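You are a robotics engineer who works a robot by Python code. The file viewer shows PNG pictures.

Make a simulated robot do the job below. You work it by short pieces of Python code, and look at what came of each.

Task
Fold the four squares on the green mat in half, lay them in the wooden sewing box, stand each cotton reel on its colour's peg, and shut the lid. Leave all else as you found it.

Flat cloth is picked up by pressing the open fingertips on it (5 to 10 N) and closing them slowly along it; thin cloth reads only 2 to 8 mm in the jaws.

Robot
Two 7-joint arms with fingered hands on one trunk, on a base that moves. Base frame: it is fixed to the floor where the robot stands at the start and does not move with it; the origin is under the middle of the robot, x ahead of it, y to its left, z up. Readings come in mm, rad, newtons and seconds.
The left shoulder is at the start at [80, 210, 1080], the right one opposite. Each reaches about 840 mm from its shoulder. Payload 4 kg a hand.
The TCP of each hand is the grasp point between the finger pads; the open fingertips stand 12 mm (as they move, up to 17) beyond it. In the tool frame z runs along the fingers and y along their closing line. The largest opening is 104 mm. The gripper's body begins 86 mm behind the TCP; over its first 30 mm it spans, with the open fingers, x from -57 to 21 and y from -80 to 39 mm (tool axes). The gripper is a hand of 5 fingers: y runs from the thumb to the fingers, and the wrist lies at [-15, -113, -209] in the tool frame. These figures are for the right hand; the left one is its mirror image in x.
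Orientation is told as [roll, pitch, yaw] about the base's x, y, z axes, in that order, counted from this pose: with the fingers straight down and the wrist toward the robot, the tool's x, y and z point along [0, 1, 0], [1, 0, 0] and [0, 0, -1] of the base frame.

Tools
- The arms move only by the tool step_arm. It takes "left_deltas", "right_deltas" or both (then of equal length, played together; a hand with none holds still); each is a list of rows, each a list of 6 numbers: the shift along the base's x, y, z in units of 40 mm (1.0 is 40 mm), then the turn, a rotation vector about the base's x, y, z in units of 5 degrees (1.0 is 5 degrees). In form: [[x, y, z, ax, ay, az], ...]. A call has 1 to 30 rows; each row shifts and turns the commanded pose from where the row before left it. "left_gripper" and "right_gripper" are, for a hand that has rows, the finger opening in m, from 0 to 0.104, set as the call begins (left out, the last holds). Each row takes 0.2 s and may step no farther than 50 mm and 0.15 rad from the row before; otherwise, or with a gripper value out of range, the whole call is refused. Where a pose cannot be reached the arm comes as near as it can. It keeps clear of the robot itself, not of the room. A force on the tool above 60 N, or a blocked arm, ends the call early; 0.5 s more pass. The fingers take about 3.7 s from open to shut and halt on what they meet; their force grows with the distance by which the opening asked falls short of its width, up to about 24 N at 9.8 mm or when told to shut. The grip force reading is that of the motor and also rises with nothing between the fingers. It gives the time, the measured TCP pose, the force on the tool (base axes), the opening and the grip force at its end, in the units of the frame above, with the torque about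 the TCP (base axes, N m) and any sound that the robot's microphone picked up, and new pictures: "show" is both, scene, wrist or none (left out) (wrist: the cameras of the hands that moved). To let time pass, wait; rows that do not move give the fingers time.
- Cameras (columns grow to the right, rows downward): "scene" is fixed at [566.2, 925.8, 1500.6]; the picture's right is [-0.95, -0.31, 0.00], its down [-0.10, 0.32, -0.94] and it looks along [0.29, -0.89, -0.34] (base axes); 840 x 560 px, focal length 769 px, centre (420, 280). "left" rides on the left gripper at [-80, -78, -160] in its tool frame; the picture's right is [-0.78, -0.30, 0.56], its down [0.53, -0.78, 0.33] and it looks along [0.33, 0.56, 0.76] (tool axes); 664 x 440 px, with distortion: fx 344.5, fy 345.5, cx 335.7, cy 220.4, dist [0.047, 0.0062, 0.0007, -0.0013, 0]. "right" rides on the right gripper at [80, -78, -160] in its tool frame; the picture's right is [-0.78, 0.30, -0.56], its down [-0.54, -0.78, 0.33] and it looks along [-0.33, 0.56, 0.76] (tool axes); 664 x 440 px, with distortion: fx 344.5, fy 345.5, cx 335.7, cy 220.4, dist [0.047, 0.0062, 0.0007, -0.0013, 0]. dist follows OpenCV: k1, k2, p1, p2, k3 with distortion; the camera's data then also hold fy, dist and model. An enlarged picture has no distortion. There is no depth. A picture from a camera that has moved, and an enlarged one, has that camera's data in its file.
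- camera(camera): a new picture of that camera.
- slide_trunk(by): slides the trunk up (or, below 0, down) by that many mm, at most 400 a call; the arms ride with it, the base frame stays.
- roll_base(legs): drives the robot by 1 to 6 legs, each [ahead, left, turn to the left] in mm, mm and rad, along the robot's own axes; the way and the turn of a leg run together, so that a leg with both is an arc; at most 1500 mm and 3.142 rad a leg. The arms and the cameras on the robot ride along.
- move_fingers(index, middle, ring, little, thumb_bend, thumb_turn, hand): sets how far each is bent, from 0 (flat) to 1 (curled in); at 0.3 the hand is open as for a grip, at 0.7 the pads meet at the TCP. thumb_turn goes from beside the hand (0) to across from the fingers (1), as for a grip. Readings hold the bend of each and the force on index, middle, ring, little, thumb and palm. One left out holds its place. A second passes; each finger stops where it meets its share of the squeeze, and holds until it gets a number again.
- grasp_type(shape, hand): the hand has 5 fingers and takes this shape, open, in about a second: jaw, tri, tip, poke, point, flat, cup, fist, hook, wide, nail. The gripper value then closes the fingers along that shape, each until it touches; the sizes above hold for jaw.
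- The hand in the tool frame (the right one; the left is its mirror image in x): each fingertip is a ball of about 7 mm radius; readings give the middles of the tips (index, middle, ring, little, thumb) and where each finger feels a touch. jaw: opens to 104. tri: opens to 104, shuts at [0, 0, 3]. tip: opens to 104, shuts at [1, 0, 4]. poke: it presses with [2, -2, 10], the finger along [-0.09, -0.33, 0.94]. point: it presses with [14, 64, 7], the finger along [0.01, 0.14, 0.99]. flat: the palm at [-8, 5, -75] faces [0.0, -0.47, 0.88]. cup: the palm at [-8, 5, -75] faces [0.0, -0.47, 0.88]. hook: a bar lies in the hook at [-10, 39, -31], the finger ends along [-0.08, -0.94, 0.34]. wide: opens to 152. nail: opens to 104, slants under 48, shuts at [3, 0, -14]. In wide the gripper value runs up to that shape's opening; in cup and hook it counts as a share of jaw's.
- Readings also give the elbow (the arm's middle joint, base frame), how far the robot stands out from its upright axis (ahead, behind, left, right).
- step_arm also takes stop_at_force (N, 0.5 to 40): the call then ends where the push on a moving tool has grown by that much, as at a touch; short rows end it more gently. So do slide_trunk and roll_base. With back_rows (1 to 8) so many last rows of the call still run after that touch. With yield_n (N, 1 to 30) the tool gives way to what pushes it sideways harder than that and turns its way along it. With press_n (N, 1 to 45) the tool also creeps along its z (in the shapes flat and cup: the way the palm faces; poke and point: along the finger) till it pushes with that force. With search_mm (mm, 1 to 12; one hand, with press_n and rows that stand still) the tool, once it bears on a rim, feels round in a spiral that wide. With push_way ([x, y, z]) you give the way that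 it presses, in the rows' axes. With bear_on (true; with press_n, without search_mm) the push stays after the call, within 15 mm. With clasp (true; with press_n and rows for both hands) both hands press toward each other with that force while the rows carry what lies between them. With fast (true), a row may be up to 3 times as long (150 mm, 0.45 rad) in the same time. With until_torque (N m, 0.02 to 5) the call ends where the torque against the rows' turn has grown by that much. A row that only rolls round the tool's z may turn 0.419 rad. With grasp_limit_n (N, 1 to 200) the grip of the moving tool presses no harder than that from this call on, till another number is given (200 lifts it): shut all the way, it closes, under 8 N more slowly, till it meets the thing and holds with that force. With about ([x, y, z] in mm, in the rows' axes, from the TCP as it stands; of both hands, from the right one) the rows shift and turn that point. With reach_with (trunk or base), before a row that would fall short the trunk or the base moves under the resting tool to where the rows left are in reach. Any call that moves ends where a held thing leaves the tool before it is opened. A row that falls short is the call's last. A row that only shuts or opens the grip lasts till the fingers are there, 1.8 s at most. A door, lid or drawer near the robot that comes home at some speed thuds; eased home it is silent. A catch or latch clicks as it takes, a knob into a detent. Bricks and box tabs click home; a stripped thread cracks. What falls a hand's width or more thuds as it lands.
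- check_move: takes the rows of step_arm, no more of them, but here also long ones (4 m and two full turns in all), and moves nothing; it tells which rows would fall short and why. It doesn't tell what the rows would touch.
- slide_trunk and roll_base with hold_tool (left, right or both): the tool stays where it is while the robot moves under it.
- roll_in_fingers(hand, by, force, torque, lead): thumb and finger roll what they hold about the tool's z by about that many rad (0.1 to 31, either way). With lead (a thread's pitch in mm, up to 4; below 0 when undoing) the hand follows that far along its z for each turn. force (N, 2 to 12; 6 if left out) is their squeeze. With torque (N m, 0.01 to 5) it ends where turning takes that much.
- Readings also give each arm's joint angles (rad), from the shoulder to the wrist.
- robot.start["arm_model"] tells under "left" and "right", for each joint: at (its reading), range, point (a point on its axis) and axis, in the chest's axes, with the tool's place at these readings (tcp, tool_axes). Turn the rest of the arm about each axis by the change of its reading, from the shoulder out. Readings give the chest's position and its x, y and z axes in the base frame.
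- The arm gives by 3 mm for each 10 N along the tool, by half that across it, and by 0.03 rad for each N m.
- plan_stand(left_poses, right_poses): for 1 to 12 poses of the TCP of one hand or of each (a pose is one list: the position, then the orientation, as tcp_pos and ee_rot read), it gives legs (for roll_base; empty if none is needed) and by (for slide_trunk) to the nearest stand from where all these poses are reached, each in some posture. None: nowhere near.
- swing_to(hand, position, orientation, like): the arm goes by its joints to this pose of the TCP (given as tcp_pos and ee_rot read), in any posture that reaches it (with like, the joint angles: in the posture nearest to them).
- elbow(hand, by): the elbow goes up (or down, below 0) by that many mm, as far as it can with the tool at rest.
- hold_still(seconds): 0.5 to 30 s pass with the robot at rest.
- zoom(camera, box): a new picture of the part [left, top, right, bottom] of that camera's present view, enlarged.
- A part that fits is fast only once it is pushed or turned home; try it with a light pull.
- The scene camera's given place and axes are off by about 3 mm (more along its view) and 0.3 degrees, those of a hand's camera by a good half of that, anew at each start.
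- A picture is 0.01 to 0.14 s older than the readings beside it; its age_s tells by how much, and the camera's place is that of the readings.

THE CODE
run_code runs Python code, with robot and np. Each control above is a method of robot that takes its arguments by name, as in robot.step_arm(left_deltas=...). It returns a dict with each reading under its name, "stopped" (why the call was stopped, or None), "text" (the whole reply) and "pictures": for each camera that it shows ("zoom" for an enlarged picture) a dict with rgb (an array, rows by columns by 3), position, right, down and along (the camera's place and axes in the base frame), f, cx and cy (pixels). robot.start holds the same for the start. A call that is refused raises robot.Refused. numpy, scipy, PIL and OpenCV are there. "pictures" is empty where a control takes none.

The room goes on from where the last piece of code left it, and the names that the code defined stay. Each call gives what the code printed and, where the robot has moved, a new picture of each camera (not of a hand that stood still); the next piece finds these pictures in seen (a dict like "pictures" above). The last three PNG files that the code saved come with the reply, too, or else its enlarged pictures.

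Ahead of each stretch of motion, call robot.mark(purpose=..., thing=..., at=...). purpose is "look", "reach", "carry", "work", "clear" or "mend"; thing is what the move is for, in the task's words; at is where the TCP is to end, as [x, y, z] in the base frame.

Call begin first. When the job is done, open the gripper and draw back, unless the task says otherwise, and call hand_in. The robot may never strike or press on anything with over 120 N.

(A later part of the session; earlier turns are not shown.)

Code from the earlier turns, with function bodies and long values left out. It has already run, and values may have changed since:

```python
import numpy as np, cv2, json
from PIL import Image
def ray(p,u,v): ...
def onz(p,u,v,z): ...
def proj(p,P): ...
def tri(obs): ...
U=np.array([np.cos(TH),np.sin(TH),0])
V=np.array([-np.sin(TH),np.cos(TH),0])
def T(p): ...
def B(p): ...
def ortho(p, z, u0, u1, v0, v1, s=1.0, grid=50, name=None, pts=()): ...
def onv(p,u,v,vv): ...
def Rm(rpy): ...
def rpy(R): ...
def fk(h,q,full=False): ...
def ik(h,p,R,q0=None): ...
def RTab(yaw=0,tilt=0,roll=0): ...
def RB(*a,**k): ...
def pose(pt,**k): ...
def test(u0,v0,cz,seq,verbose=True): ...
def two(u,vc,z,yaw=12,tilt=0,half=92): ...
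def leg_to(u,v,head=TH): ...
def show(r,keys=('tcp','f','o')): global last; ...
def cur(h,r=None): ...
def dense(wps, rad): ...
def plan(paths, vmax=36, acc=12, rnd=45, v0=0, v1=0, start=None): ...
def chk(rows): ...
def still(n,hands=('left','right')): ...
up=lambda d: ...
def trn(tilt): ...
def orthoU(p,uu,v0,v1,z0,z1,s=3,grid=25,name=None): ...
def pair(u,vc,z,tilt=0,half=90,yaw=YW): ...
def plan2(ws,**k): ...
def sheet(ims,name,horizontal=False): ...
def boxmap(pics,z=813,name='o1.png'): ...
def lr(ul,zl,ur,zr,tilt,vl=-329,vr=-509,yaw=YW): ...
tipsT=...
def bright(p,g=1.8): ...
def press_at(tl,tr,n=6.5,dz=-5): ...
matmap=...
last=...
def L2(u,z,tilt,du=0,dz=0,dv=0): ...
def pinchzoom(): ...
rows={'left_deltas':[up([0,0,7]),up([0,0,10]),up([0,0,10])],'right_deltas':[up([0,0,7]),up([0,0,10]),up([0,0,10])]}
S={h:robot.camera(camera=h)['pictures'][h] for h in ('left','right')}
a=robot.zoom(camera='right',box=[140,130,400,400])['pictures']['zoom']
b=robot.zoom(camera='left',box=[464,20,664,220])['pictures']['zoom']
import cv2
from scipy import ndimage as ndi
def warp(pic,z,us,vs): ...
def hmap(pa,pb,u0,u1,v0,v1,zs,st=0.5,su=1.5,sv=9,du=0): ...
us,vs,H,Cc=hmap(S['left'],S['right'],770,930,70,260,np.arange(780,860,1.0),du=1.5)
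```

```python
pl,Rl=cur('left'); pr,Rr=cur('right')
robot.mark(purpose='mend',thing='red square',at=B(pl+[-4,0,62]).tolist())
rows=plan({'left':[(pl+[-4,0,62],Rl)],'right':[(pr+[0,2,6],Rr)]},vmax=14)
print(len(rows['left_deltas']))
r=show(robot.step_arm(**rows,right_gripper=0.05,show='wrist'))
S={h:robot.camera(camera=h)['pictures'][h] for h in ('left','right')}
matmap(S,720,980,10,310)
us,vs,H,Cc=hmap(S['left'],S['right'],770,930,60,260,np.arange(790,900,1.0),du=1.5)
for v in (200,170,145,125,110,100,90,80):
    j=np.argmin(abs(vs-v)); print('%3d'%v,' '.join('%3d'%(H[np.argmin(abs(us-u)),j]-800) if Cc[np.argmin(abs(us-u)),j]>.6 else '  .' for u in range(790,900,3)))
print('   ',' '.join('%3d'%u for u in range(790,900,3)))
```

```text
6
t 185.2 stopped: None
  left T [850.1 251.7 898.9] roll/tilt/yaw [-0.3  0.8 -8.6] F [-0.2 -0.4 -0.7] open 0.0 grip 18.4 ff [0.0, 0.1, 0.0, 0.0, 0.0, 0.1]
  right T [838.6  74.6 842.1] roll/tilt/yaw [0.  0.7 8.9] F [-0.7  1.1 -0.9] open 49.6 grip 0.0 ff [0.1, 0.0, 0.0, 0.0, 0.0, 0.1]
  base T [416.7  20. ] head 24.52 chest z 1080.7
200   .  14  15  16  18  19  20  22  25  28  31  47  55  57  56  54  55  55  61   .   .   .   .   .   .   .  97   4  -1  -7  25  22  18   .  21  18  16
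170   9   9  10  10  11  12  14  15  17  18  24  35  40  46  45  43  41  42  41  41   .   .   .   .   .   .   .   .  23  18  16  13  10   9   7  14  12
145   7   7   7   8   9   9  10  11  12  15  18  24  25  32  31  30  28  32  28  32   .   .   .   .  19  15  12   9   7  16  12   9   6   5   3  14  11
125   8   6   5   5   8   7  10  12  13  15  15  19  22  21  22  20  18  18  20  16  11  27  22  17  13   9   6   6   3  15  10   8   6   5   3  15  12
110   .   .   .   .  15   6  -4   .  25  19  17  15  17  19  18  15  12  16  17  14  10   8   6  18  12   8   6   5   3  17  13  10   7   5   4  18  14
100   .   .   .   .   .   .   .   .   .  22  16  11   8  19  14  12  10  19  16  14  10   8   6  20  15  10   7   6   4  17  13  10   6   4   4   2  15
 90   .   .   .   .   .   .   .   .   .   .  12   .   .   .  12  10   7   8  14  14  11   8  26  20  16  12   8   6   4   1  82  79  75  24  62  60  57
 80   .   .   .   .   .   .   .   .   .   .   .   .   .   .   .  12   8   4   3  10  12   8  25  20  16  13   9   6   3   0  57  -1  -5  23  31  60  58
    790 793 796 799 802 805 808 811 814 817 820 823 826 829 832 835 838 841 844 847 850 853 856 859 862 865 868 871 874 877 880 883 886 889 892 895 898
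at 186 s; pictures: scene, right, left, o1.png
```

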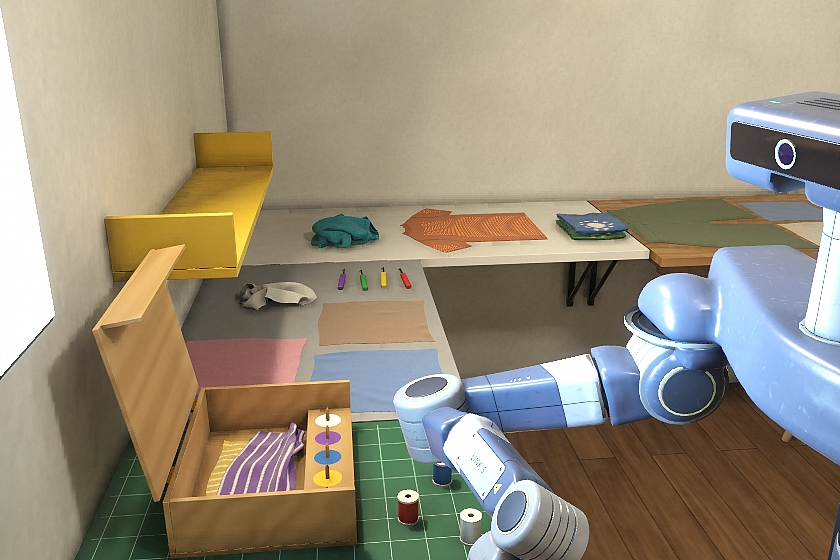

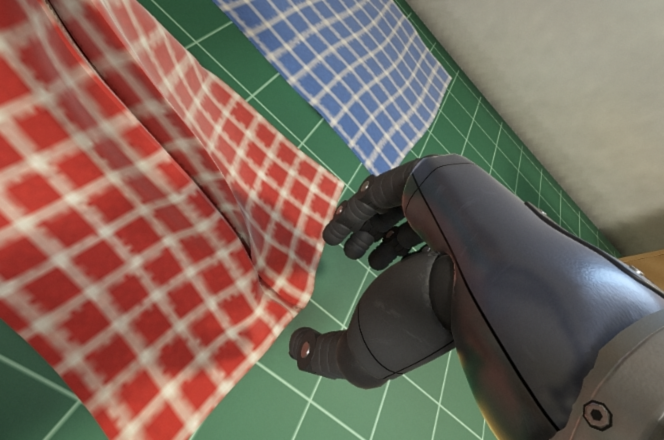

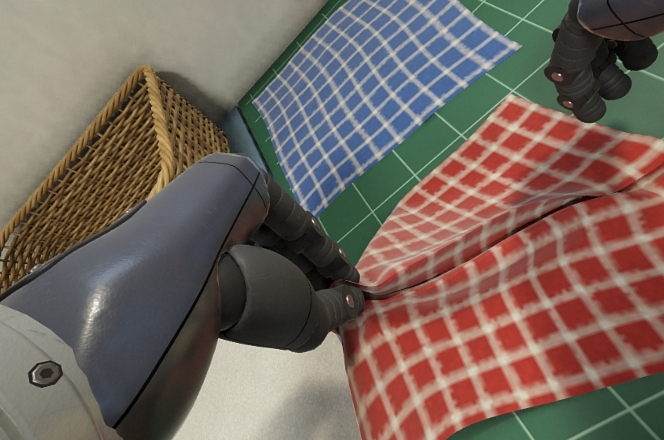

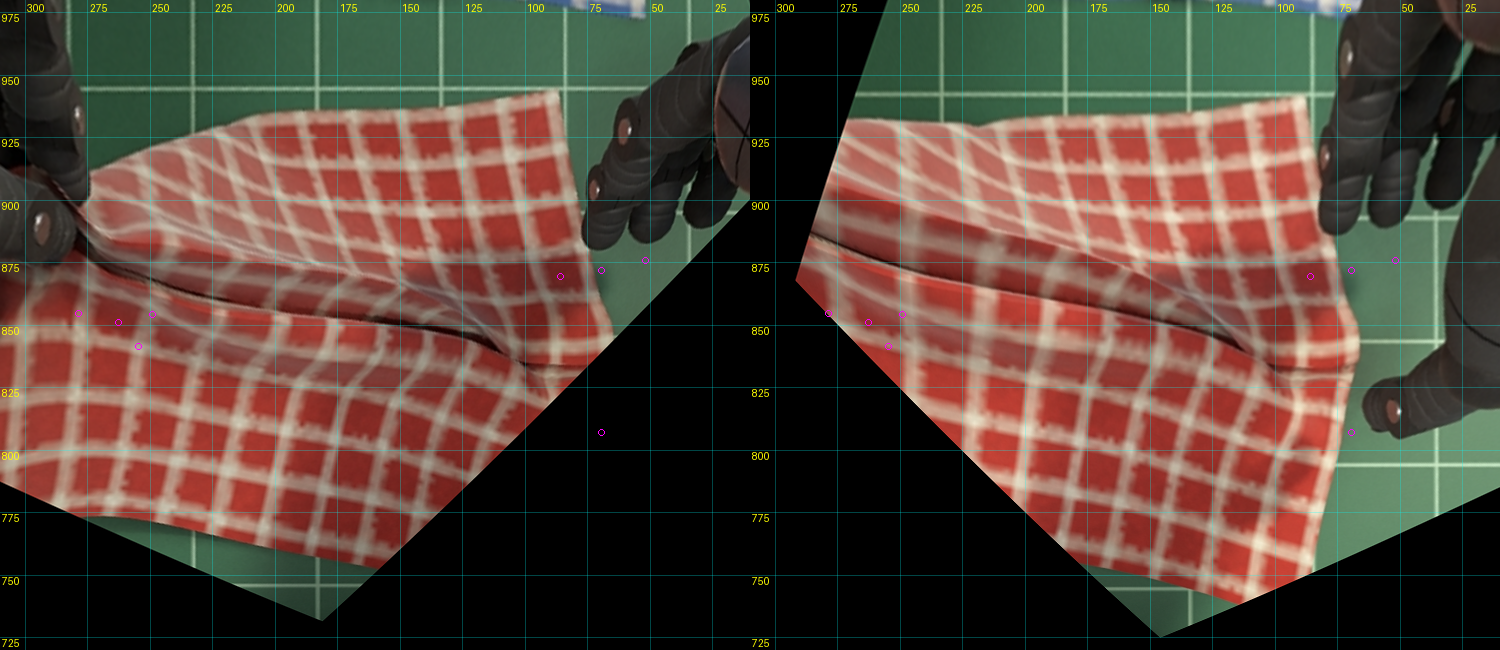

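```python
tgt=np.array([835.5,99,818.])
Rn=RTab(yaw=11,tilt=0.6)
rows=plan({'right':[([836,96,836],Rn),(tgt,Rn)]},vmax=12)
print(chk(rows))
robot.mark(purpose='mend',thing='red square',at=B([835.5,99,812]).tolist())
r=show(robot.step_arm(**rows,right_gripper=0.046))
d=tgt[:2]-cur('right')[0][:2]
r=show(robot.step_arm(right_deltas=[up([d[0],d[1],-5])]+[[0]*6]*4,press_n=6.5))
print(np.round(tipsT('right'),1))
S={h:robot.camera(camera=h)['pictures'][h] for h in ('left','right')}
matmap(S,720,980,10,310)
```

```text
check: 4 rows: every row is in reach
right fingertips at the last pose, as now bent (base frame): [[743.0, 458.0, 815.0], [753.0, 444.0, 815.0], [763.0, 430.0, 819.0], [773.0, 420.0, 831.0], [693.0, 415.0, 815.0]]
{'stopped': None, 'text': 'every row is in reach\nright fingertips at the last pose, as now bent (base frame): [[743.0, 458.0, 815.0], [753.0, 444.0, 815.0], [763.0, 430.0, 819.0], [773.0, 420.0, 831.0], [693.0, 415.0, 815.0]]', 'every row is in reach': '', 'right fingertips at the last pose, as now bent (base frame)': [[743.0, 458.0, 815.0], [753.0, 444.0, 815.0], [763.0, 430.0, 819.0], [773.0, 420.0, 831.0], [693.0, 415.0, 815.0]], 'pictures': {}}
t 186.7 stopped: None
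  left T [850.  251.7 898.5] roll/tilt/yaw [-0.3  0.8 -8.6] F [-0.2 -0.4 -0.7] open 0.0 grip 18.4 ff [0.0, 0.0, 0.0, 0.0, 0.0, 0.1]
  right T [835.8  99.3 817.8] roll/tilt/yaw [-0.1  0.5 10.8] F [-0.7  1.1  0.7] open 45.4 grip 0.0 ff [0.0, 0.0, 0.0, 0.1, 0.0, 0.0]
  base T [416.7  20. ] head 24.52 chest z 1080.7
t 188.0 stopped: None
  left T [849.9 251.8 898.5] roll/tilt/yaw [-0.3  0.8 -8.6] F [-0.   0.4 -0.6] open 0.0 grip 17.5 ff [0.0, 0.0, 0.0, 0.1, 0.1, 0.0]
  right T [834.8  99.2 812.6] roll/tilt/yaw [ 0.   0.3 10.7] F [-1.1  2.1  5. ] open 46.5 grip 0.0 ff [0.0, 0.1, 0.0, 0.0, 0.0, 0.0]
  base T [416.7  20. ] head 24.52 chest z 1080.6
[[863.5 111.5 809.9]
 [865.6  94.  807.9]
 [870.4  77.3 813.2]
 [874.7  64.7 824.4]
 [804.3  93.2 809.3]]
at 188 s; pictures: scene, right, o1.png
```

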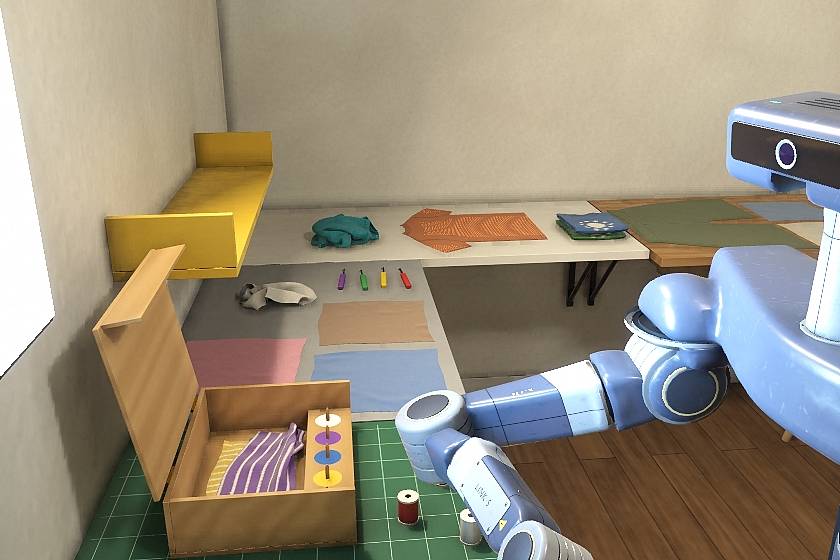

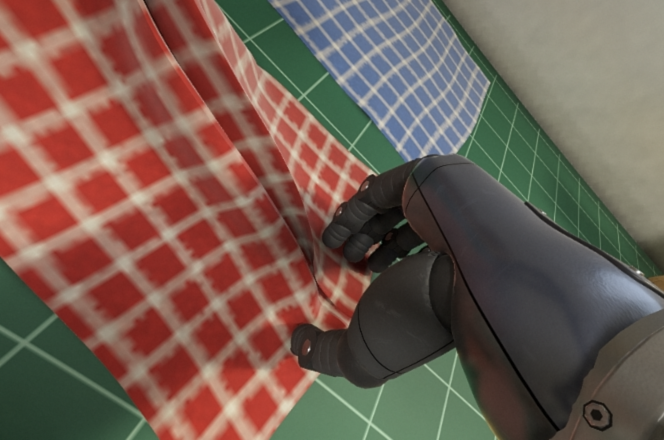

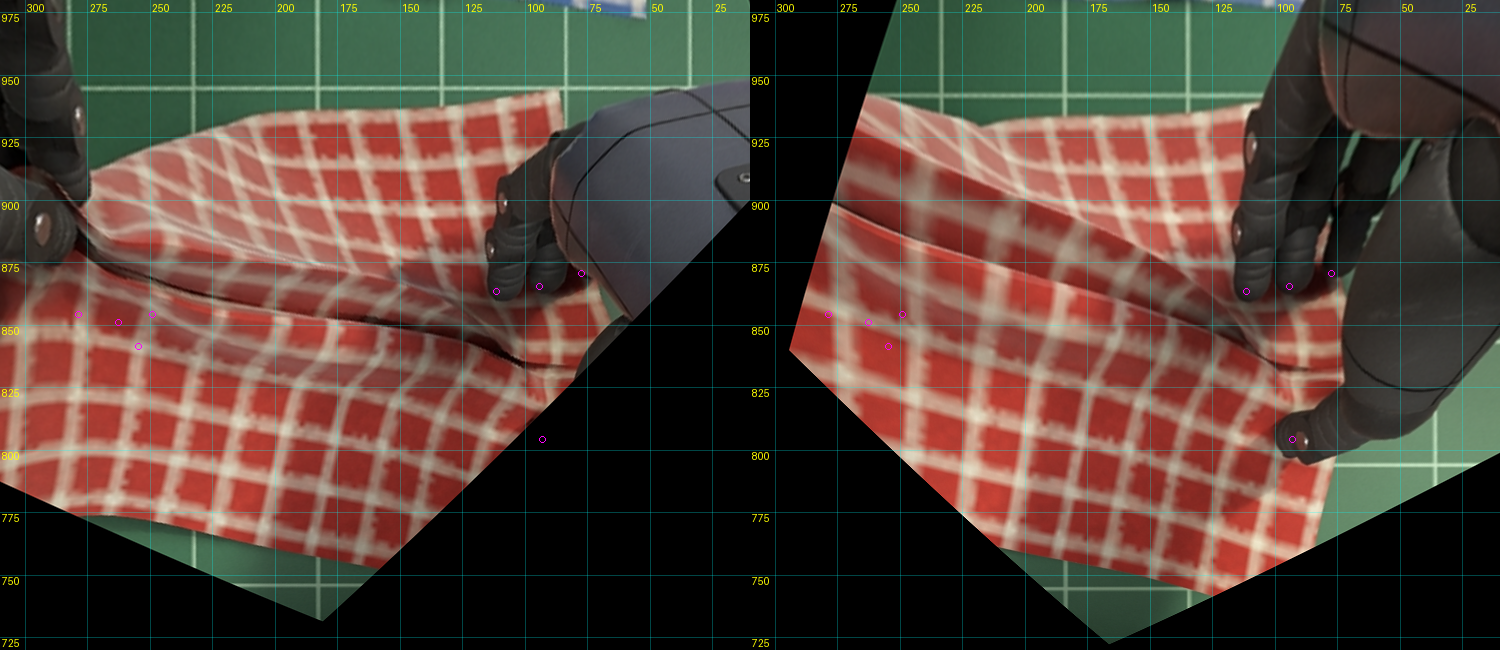

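```python
r=show(robot.step_arm(**still(10,('right',)),press_n=5,right_gripper=0,grasp_limit_n=18))
for h in ('right',):
    t=tipsT(h); print(h, np.round(t,1), np.linalg.norm(t[0]-t[4]), np.linalg.norm(t[1]-t[4]))
S={h:robot.camera(camera=h)['pictures'][h] for h in ('left','right')}
matmap(S,720,980,10,310)
pinchzoom()
```

```text
t 192.2 stopped: None
  left T [849.7 251.8 898.7] roll/tilt/yaw [-0.3  0.8 -8.6] F [ 0.6 -0.6 -0.9] open 0.0 grip 18.1 ff [0.1, 0.0, 0.0, 0.1, 0.0, 0.1]
  right T [834.3  99.4 813. ] roll/tilt/yaw [-0.   0.6 11.3] F [-2.7  2.8  4.2] open 0.0 grip 17.8 ff [0.1, 0.0, 0.1, 0.0, 0.0, 0.0]
  base T [416.7  20. ] head 24.52 chest z 1080.7
right [[832.9 103.9 809.9]
 [834.5  88.7 809.7]
 [840.   71.6 812.1]
 [843.4  56.9 826.1]
 [820.6  96.5 811.4]] 14.41700384962142 16.056462873248254
at 192 s; pictures: scene, right, o1.png, z.png
```

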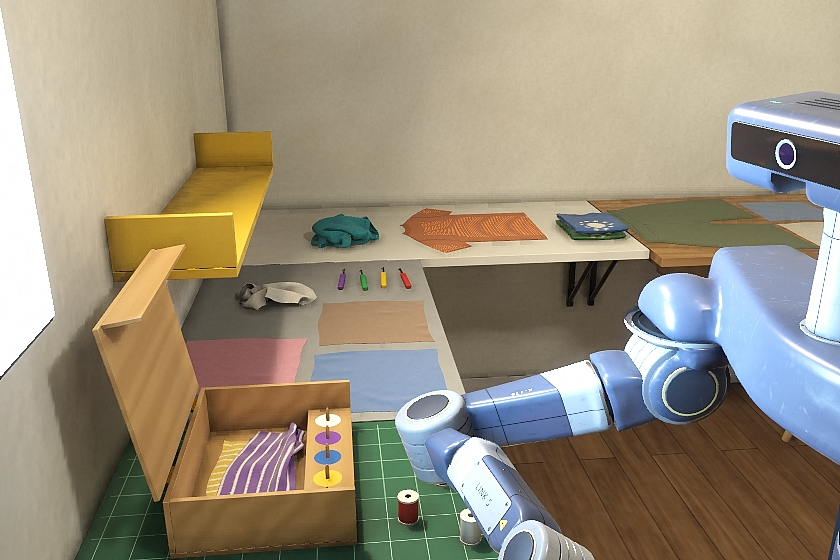

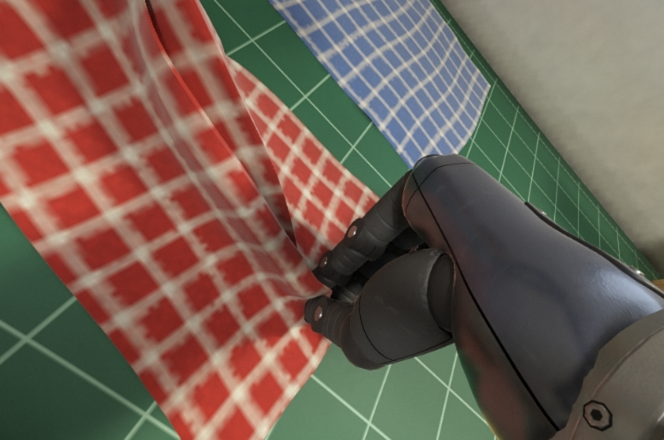

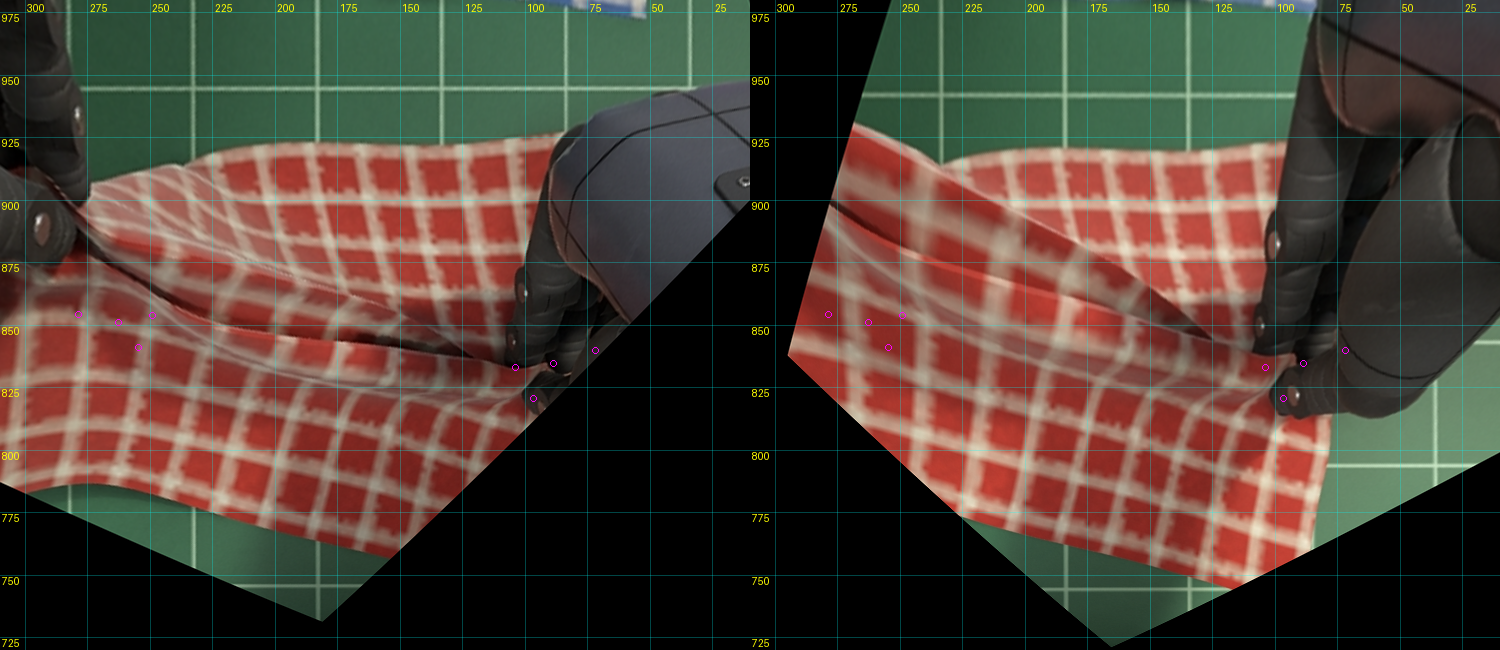

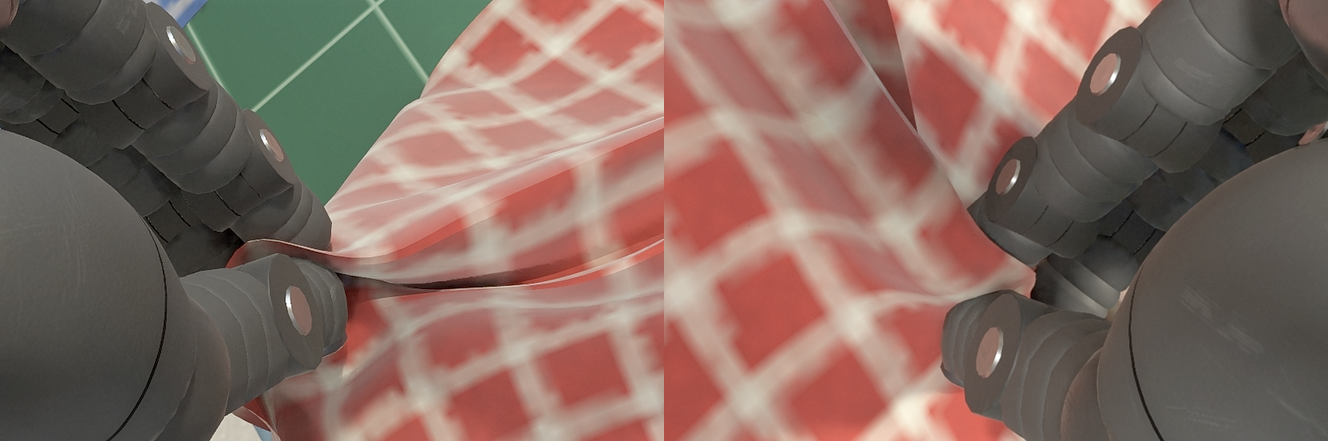

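```python
pl,Rl=cur('left'); pr,Rr=cur('right')
RLy=RTab(yaw=-10,tilt=0.6); RRy=RTab(yaw=11,tilt=0.6)
robot.mark(purpose='work',thing='red square',at=B([850,252,975]).tolist())
rows=plan2([((pl+[0,0,1],Rl),(pr+[1,-9,25],Rr)),((pl+[0,0,10],Rl),([845,78,900],RRy)),(([850,252,975],RLy),([848,77,975],RRy))],vmax=22)
print(len(rows['left_deltas'])); c=chk(rows)
r=show(robot.step_arm(**rows))
for h in ('left','right'):
    t=tipsT(h); print(h, np.linalg.norm(t[0]-t[4]), np.linalg.norm(t[1]-t[4]))
pinchzoom()
```

```text
9
check: 9 rows: every row is in reach
left fingertips at the last pose, as now bent (base frame): [[676.0, 578.0, 971.0], [668.0, 590.0, 971.0], [665.0, 605.0, 974.0], [663.0, 620.0, 987.0], [662.0, 578.0, 972.0]]
right fingertips at the last pose, as now bent (base frame): [[738.0, 422.0, 971.0], [746.0, 409.0, 971.0], [758.0, 396.0, 973.0], [767.0, 384.0, 986.0], [730.0, 411.0, 972.0]]
t 194.5 stopped: None
  left T [850.2 251.5 975.5] roll/tilt/yaw [-0.2  0.7 -9.9] F [0.4 0.1 0. ] open 0.0 grip 17.5 ff [0.0, 0.0, 0.0, 0.0, 0.0, 0.1]
  right T [848.9  76.9 973.5] roll/tilt/yaw [ 0.   0.6 10.7] F [-0.4  0.8 -0.4] open 0.0 grip 18.6 ff [0.0, 0.0, 0.0, 0.0, 0.0, 0.1]
  base T [416.7  20. ] head 24.52 chest z 1080.2
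left 14.010710188994645 12.682665335015372
right 15.237125713204618 16.05646287324828
at 195 s; pictures: scene, right, left, z.png
```

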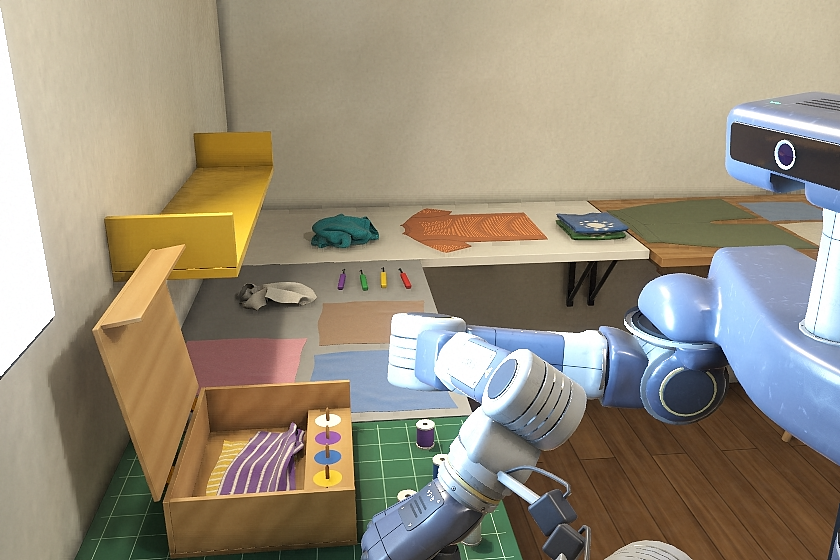

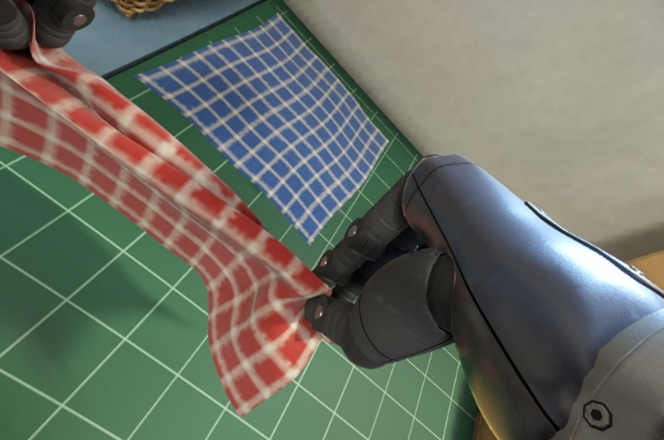

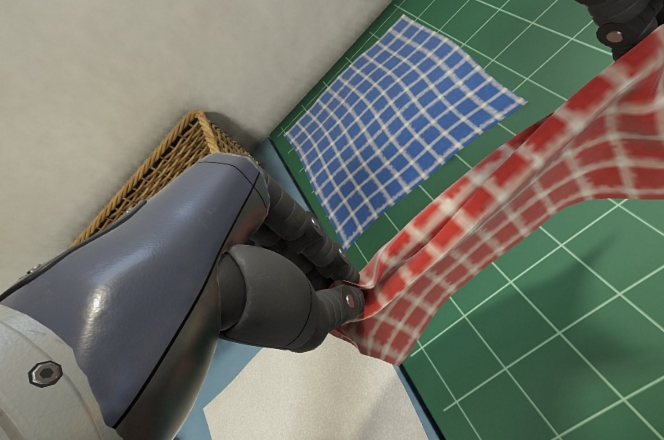

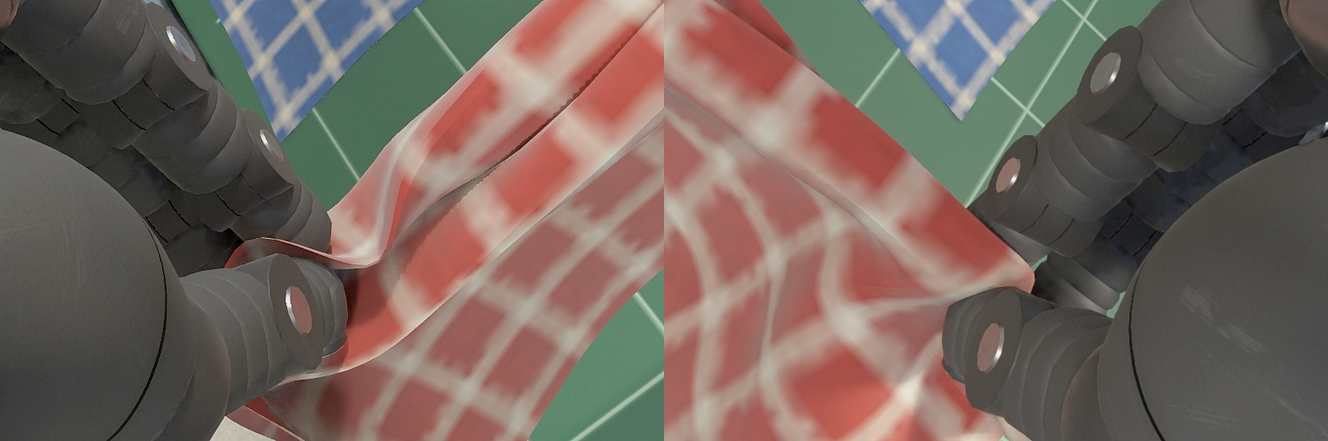

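```python
robot.mark(purpose='carry',thing='red square',at=B([1010,-41,1045]).tolist())
rows=plan2([pair(885,110,1030,6,87.5,11),pair(1010,-128.5,1045,18,87.5,11)],vmax=34)
print(len(rows['left_deltas'])); c=chk(rows)
r=show(robot.step_arm(**rows))
print(r['left_elbow'] if 'left_elbow' in r else [k for k in r if 'elbow' in k])
z=robot.zoom(camera='scene',box=[130,300,480,560])['pictures']['zoom']
```

```text
13
check: 13 rows: every row is in reach
left fingertips at the last pose, as now bent (base frame): [[943.0, 378.0, 1042.0], [935.0, 389.0, 1041.0], [932.0, 405.0, 1044.0], [926.0, 419.0, 1057.0], [930.0, 378.0, 1039.0]]
right fingertips at the last pose, as now bent (base frame): [[1007.0, 223.0, 1043.0], [1015.0, 208.0, 1042.0], [1026.0, 195.0, 1045.0], [1032.0, 181.0, 1057.0], [999.0, 211.0, 1039.0]]
t 198.9 stopped: None
  left T [1009.7  -40.9 1045.1] roll/tilt/yaw [  0.1  17.8 -11.1] F [ 0.3  0.3 -0.9] open 0.0 grip 17.5 ff [0.0, 0.0, 0.1, 0.0, 0.0, 0.0]
  right T [1009.3 -216.2 1045.9] roll/tilt/yaw [-0.1 18.  11.1] F [-0.9  1.8 -0.1] open 0.0 grip 18.1 ff [0.0, 0.0, 0.1, 0.0, 0.1, 0.0]
  base T [416.7  20. ] head 24.52 chest z 1079.4
[597.0, 592.0, 1133.0]
at 199 s; pictures: scene, right, left, 288_zoom.png
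```

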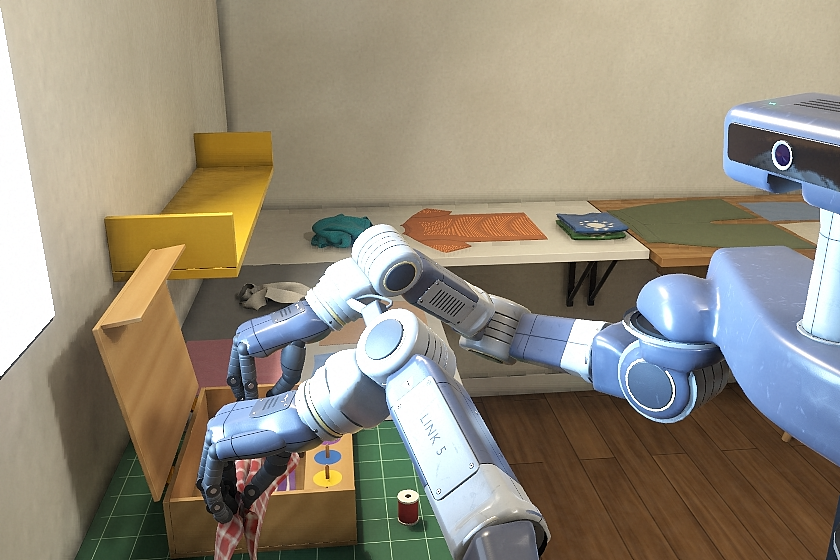

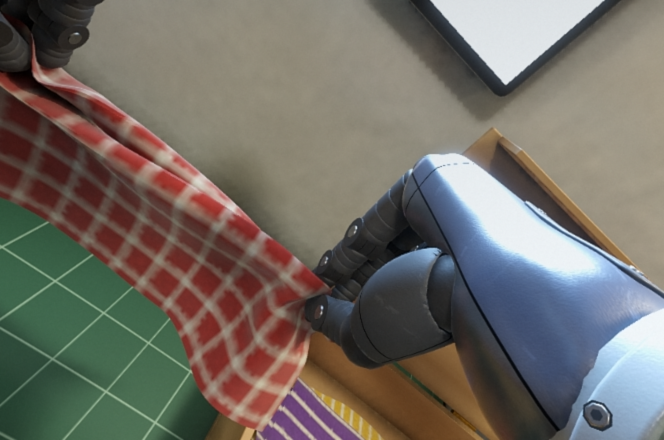

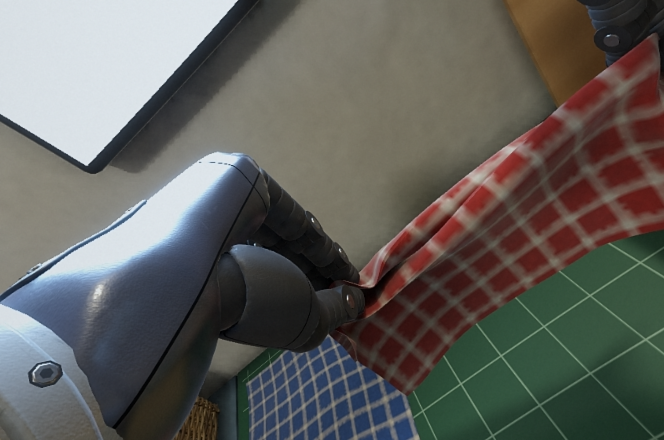

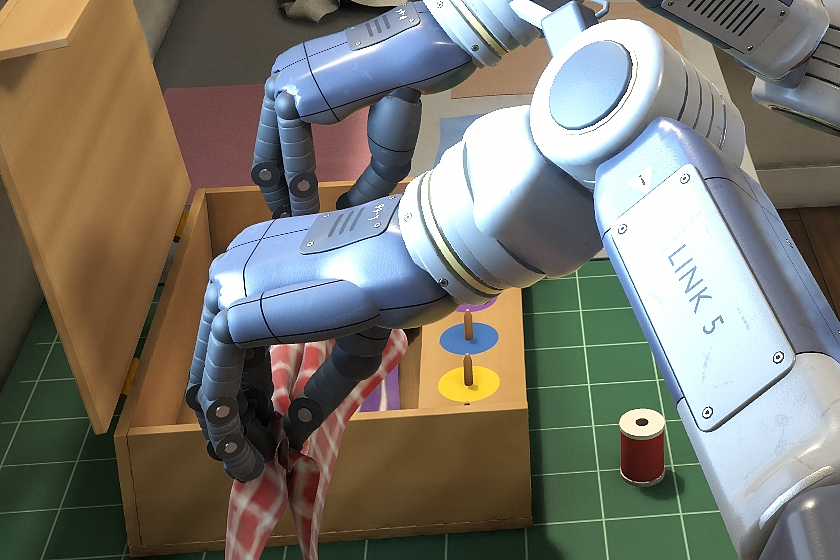

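```python
a=robot.zoom(camera='right',box=[0,40,400,440])['pictures']['zoom']
b=robot.zoom(camera='left',box=[300,20,664,420])['pictures']['zoom']
S={h:robot.camera(camera=h)['pictures'][h] for h in ('left','right')}
A=Image.fromarray(bright(S['right'],1.4)['rgb']).crop((0,40,400,440)).resize((1000,1000),Image.BICUBIC)
Bq=Image.fromarray(bright(S['left'],2.0)['rgb']).crop((290,20,664,420)).resize((935,1000),Image.BICUBIC)
A.save('a.png');Bq.save('b.png')
```

```text
at 200 s; pictures: a.png, b.png
```

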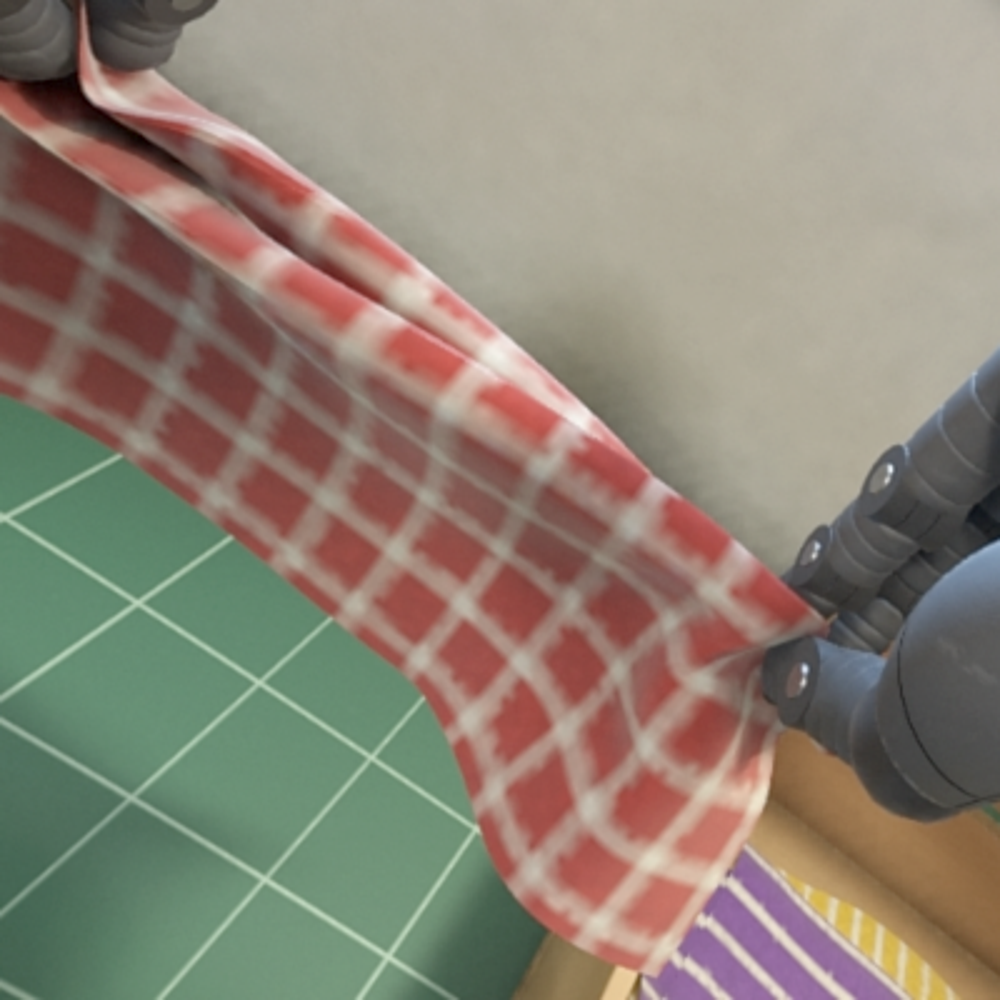

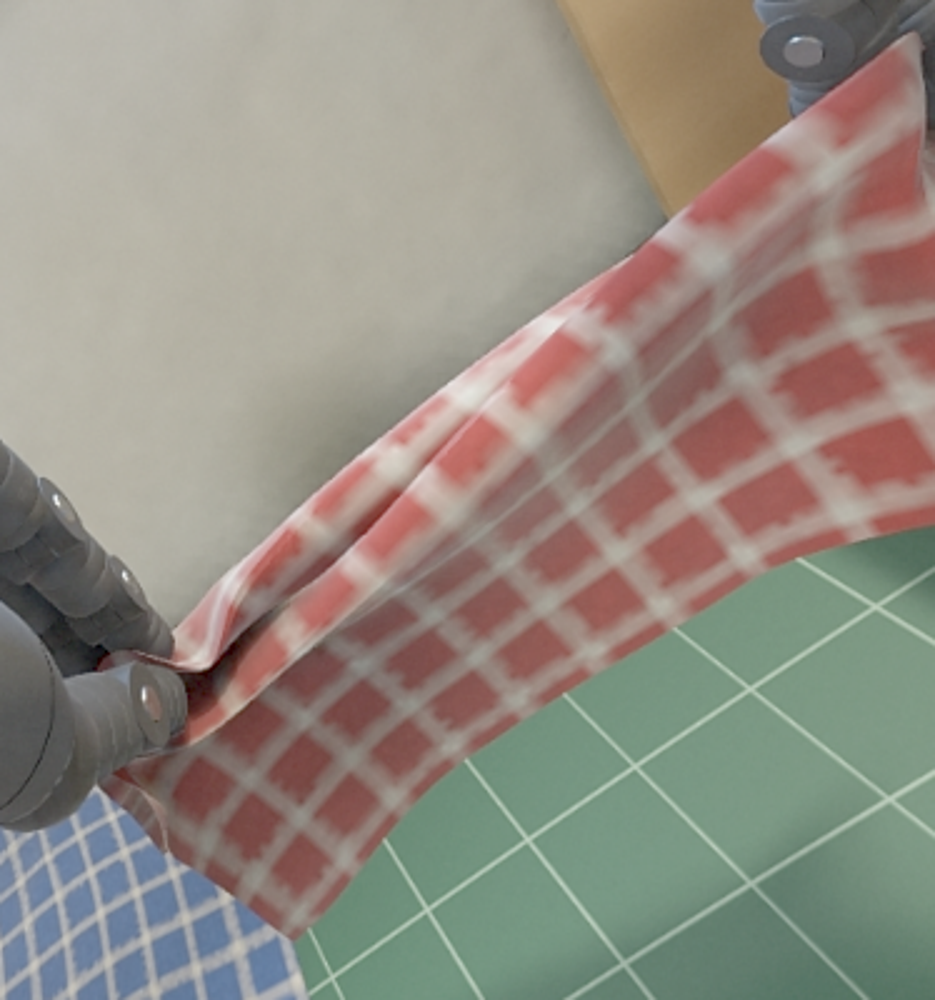

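```python
robot.mark(purpose='carry',thing='red square',at=B([1010,-329,1045]).tolist())
lg=leg_to(417,-268); print(lg)
r=show(robot.roll_base(legs=[lg]))
z=robot.zoom(camera='scene',box=[150,300,400,540])['pictures']['zoom']
```

```text
[-0.3011209643307302, -287.97460540188916, -0.0038849917653778765]
t 202.3 stopped: None
  left T [1008.7 -335.2 1045.2] roll/tilt/yaw [  0.1  17.8 -11.4] F [-0.7 -1.1 -0.8] open 0.0 grip 17.9 ff [0.1, 0.0, 0.0, 0.0, 0.1, 0.0]
  right T [1007.1 -510.4 1045.8] roll/tilt/yaw [-0.  18.  10.7] F [-1.3  1.9 -2. ] open 0.0 grip 18.0 ff [0.0, 0.0, 0.1, 0.0, 0.0, 0.0]
  base T [ 422.  -270.7] head 24.01 chest z 1079.4
at 202 s; pictures: scene, right, left, 295_zoom.png
```

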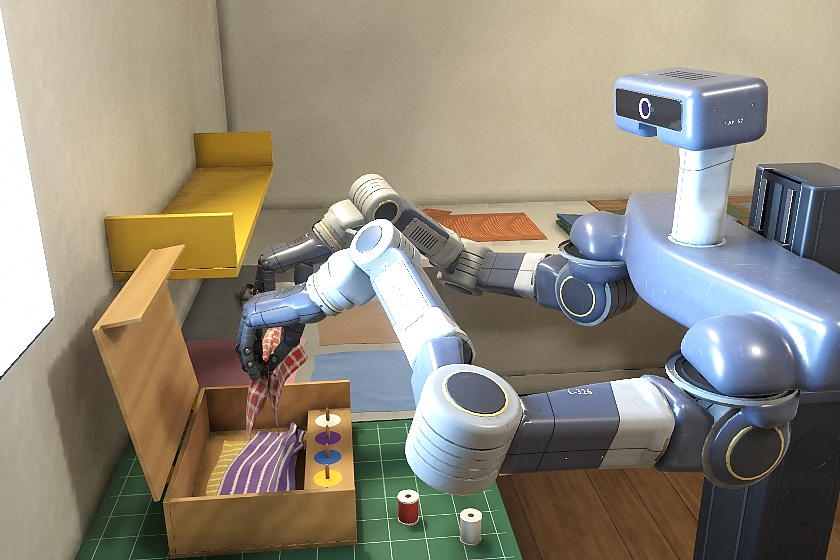

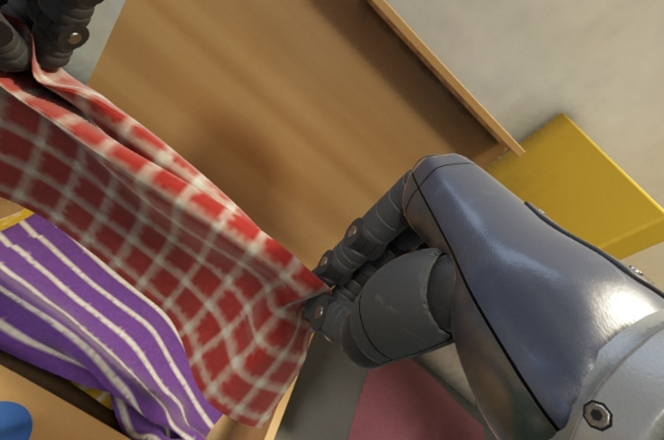

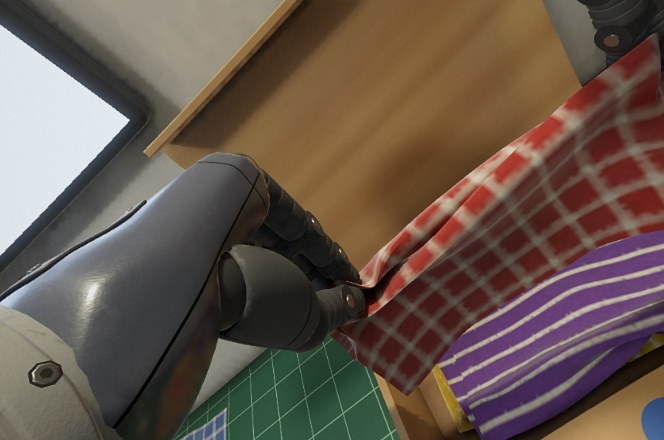

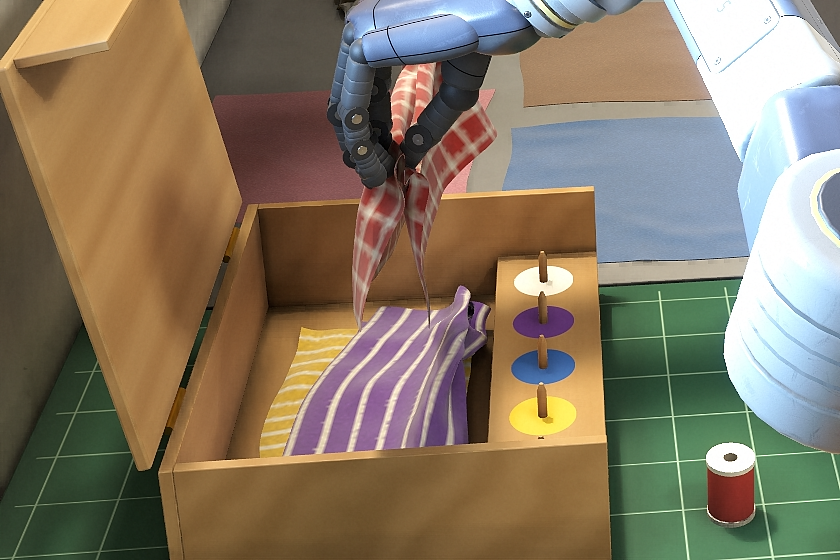

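```python
def L3(u,z,tilt,du=0,dz=0,vl=-331,vr=-506,yaw=11): return lr(u,z,u+du,z+dz,tilt,vl=vl,vr=vr,yaw=yaw)
robot.mark(purpose='carry',thing='red square',at=B([1098,-331,952]).tolist())
rows=plan2([L3(1062,1030,24),L3(1098,952,30,du=-2)],vmax=24)
print(len(rows['left_deltas'])); c=chk(rows)
r=show(robot.step_arm(**rows))
for h in ('left','right'): print(np.round(tipsT(h)))
z=robot.zoom(camera='scene',box=[150,320,380,540])['pictures']['zoom']
```

```text
8
check: 8 rows: every row is in reach
left fingertips at the last pose, as now bent (base frame): [[1143.0, 149.0, 951.0], [1136.0, 161.0, 948.0], [1131.0, 176.0, 951.0], [1123.0, 190.0, 964.0], [1131.0, 148.0, 945.0]]
right fingertips at the last pose, as now bent (base frame): [[1205.0, -6.0, 949.0], [1213.0, -20.0, 948.0], [1224.0, -33.0, 951.0], [1228.0, -49.0, 963.0], [1198.0, -17.0, 943.0]]
t 204.9 stopped: None
  left T [1097.9 -330.8  951.9] roll/tilt/yaw [ -0.   30.1 -11.2] F [ 0.4 -0.2 -0.1] open 0.0 grip 17.5 ff [0.0, 0.0, 0.0, 0.1, 0.0, 0.0]
  right T [1096.4 -506.   951.3] roll/tilt/yaw [ 0.1 30.  11.1] F [0.8 3.7 0.2] open 0.0 grip 18.1 ff [0.0, 0.0, 0.0, 0.0, 0.0, 0.0]
  base T [ 422.  -270.7] head 24.12 chest z 1079.4
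[[1103. -334.  951.]
 [1101. -320.  949.]
 [1104. -304.  951.]
 [1103. -289.  963.]
 [1092. -330.  945.]]
[[1096. -501.  949.]
 [1097. -517.  947.]
 [1102. -534.  951.]
 [1099. -550.  963.]
 [1085. -508.  943.]]
at 205 s; pictures: scene, right, left, 299_zoom.png
```

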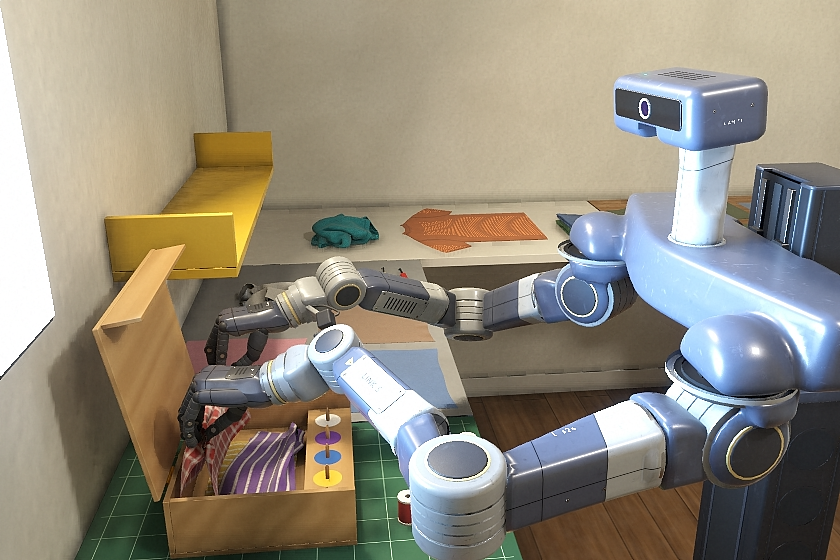

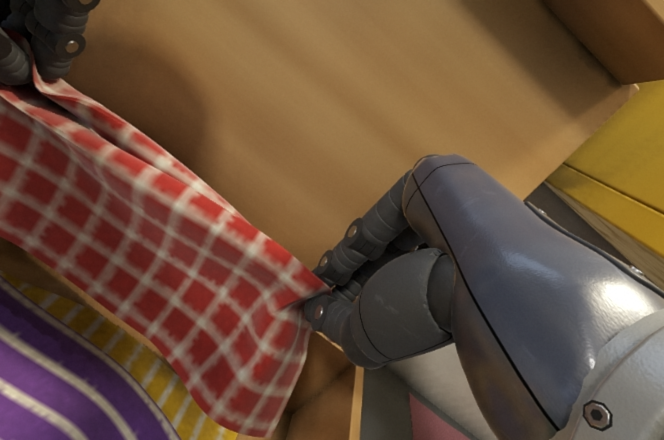

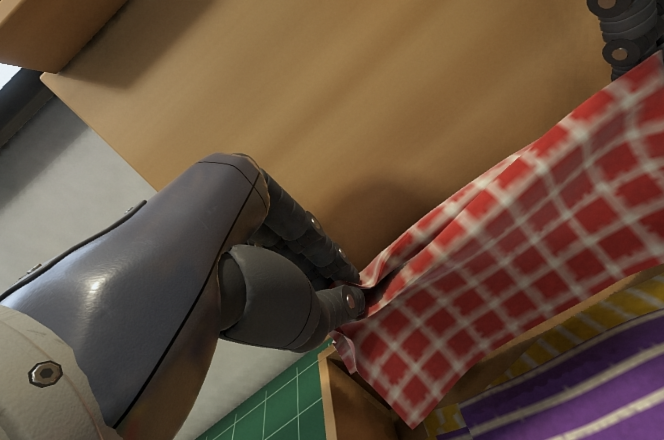

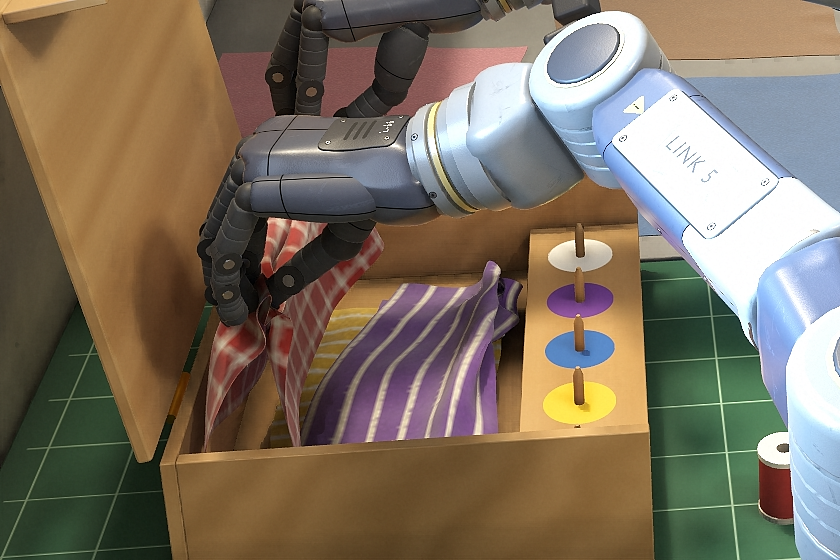

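```python
print(T(onv(z,382,243,-535)) if False else '')
robot.mark(purpose='carry',thing='red square',at=B([1062,-331,897]).tolist())
rows=plan2([L3(1102,912,31,du=0,dz=0),L3(1062,897,29,du=0,dz=3)],vmax=14)
print(len(rows['left_deltas'])); c=chk(rows)
print({k:np.round(T(np.array(v))) for k,v in last.items() if 'elbow' in k})
```

```text
6
check: 6 rows: every row is in reach
left fingertips at the last pose, as now bent (base frame): [[1110.0, 134.0, 896.0], [1103.0, 146.0, 893.0], [1099.0, 161.0, 896.0], [1091.0, 175.0, 909.0], [1098.0, 134.0, 890.0]]
right fingertips at the last pose, as now bent (base frame): [[1173.0, -20.0, 897.0], [1181.0, -34.0, 896.0], [1192.0, -47.0, 900.0], [1197.0, -63.0, 912.0], [1167.0, -31.0, 892.0]]
{'left_elbow': array([ 792.,    5., 1062.]), 'right_elbow': array([ 662., -701.,  953.])}
at 205 s; pictures: scene
```

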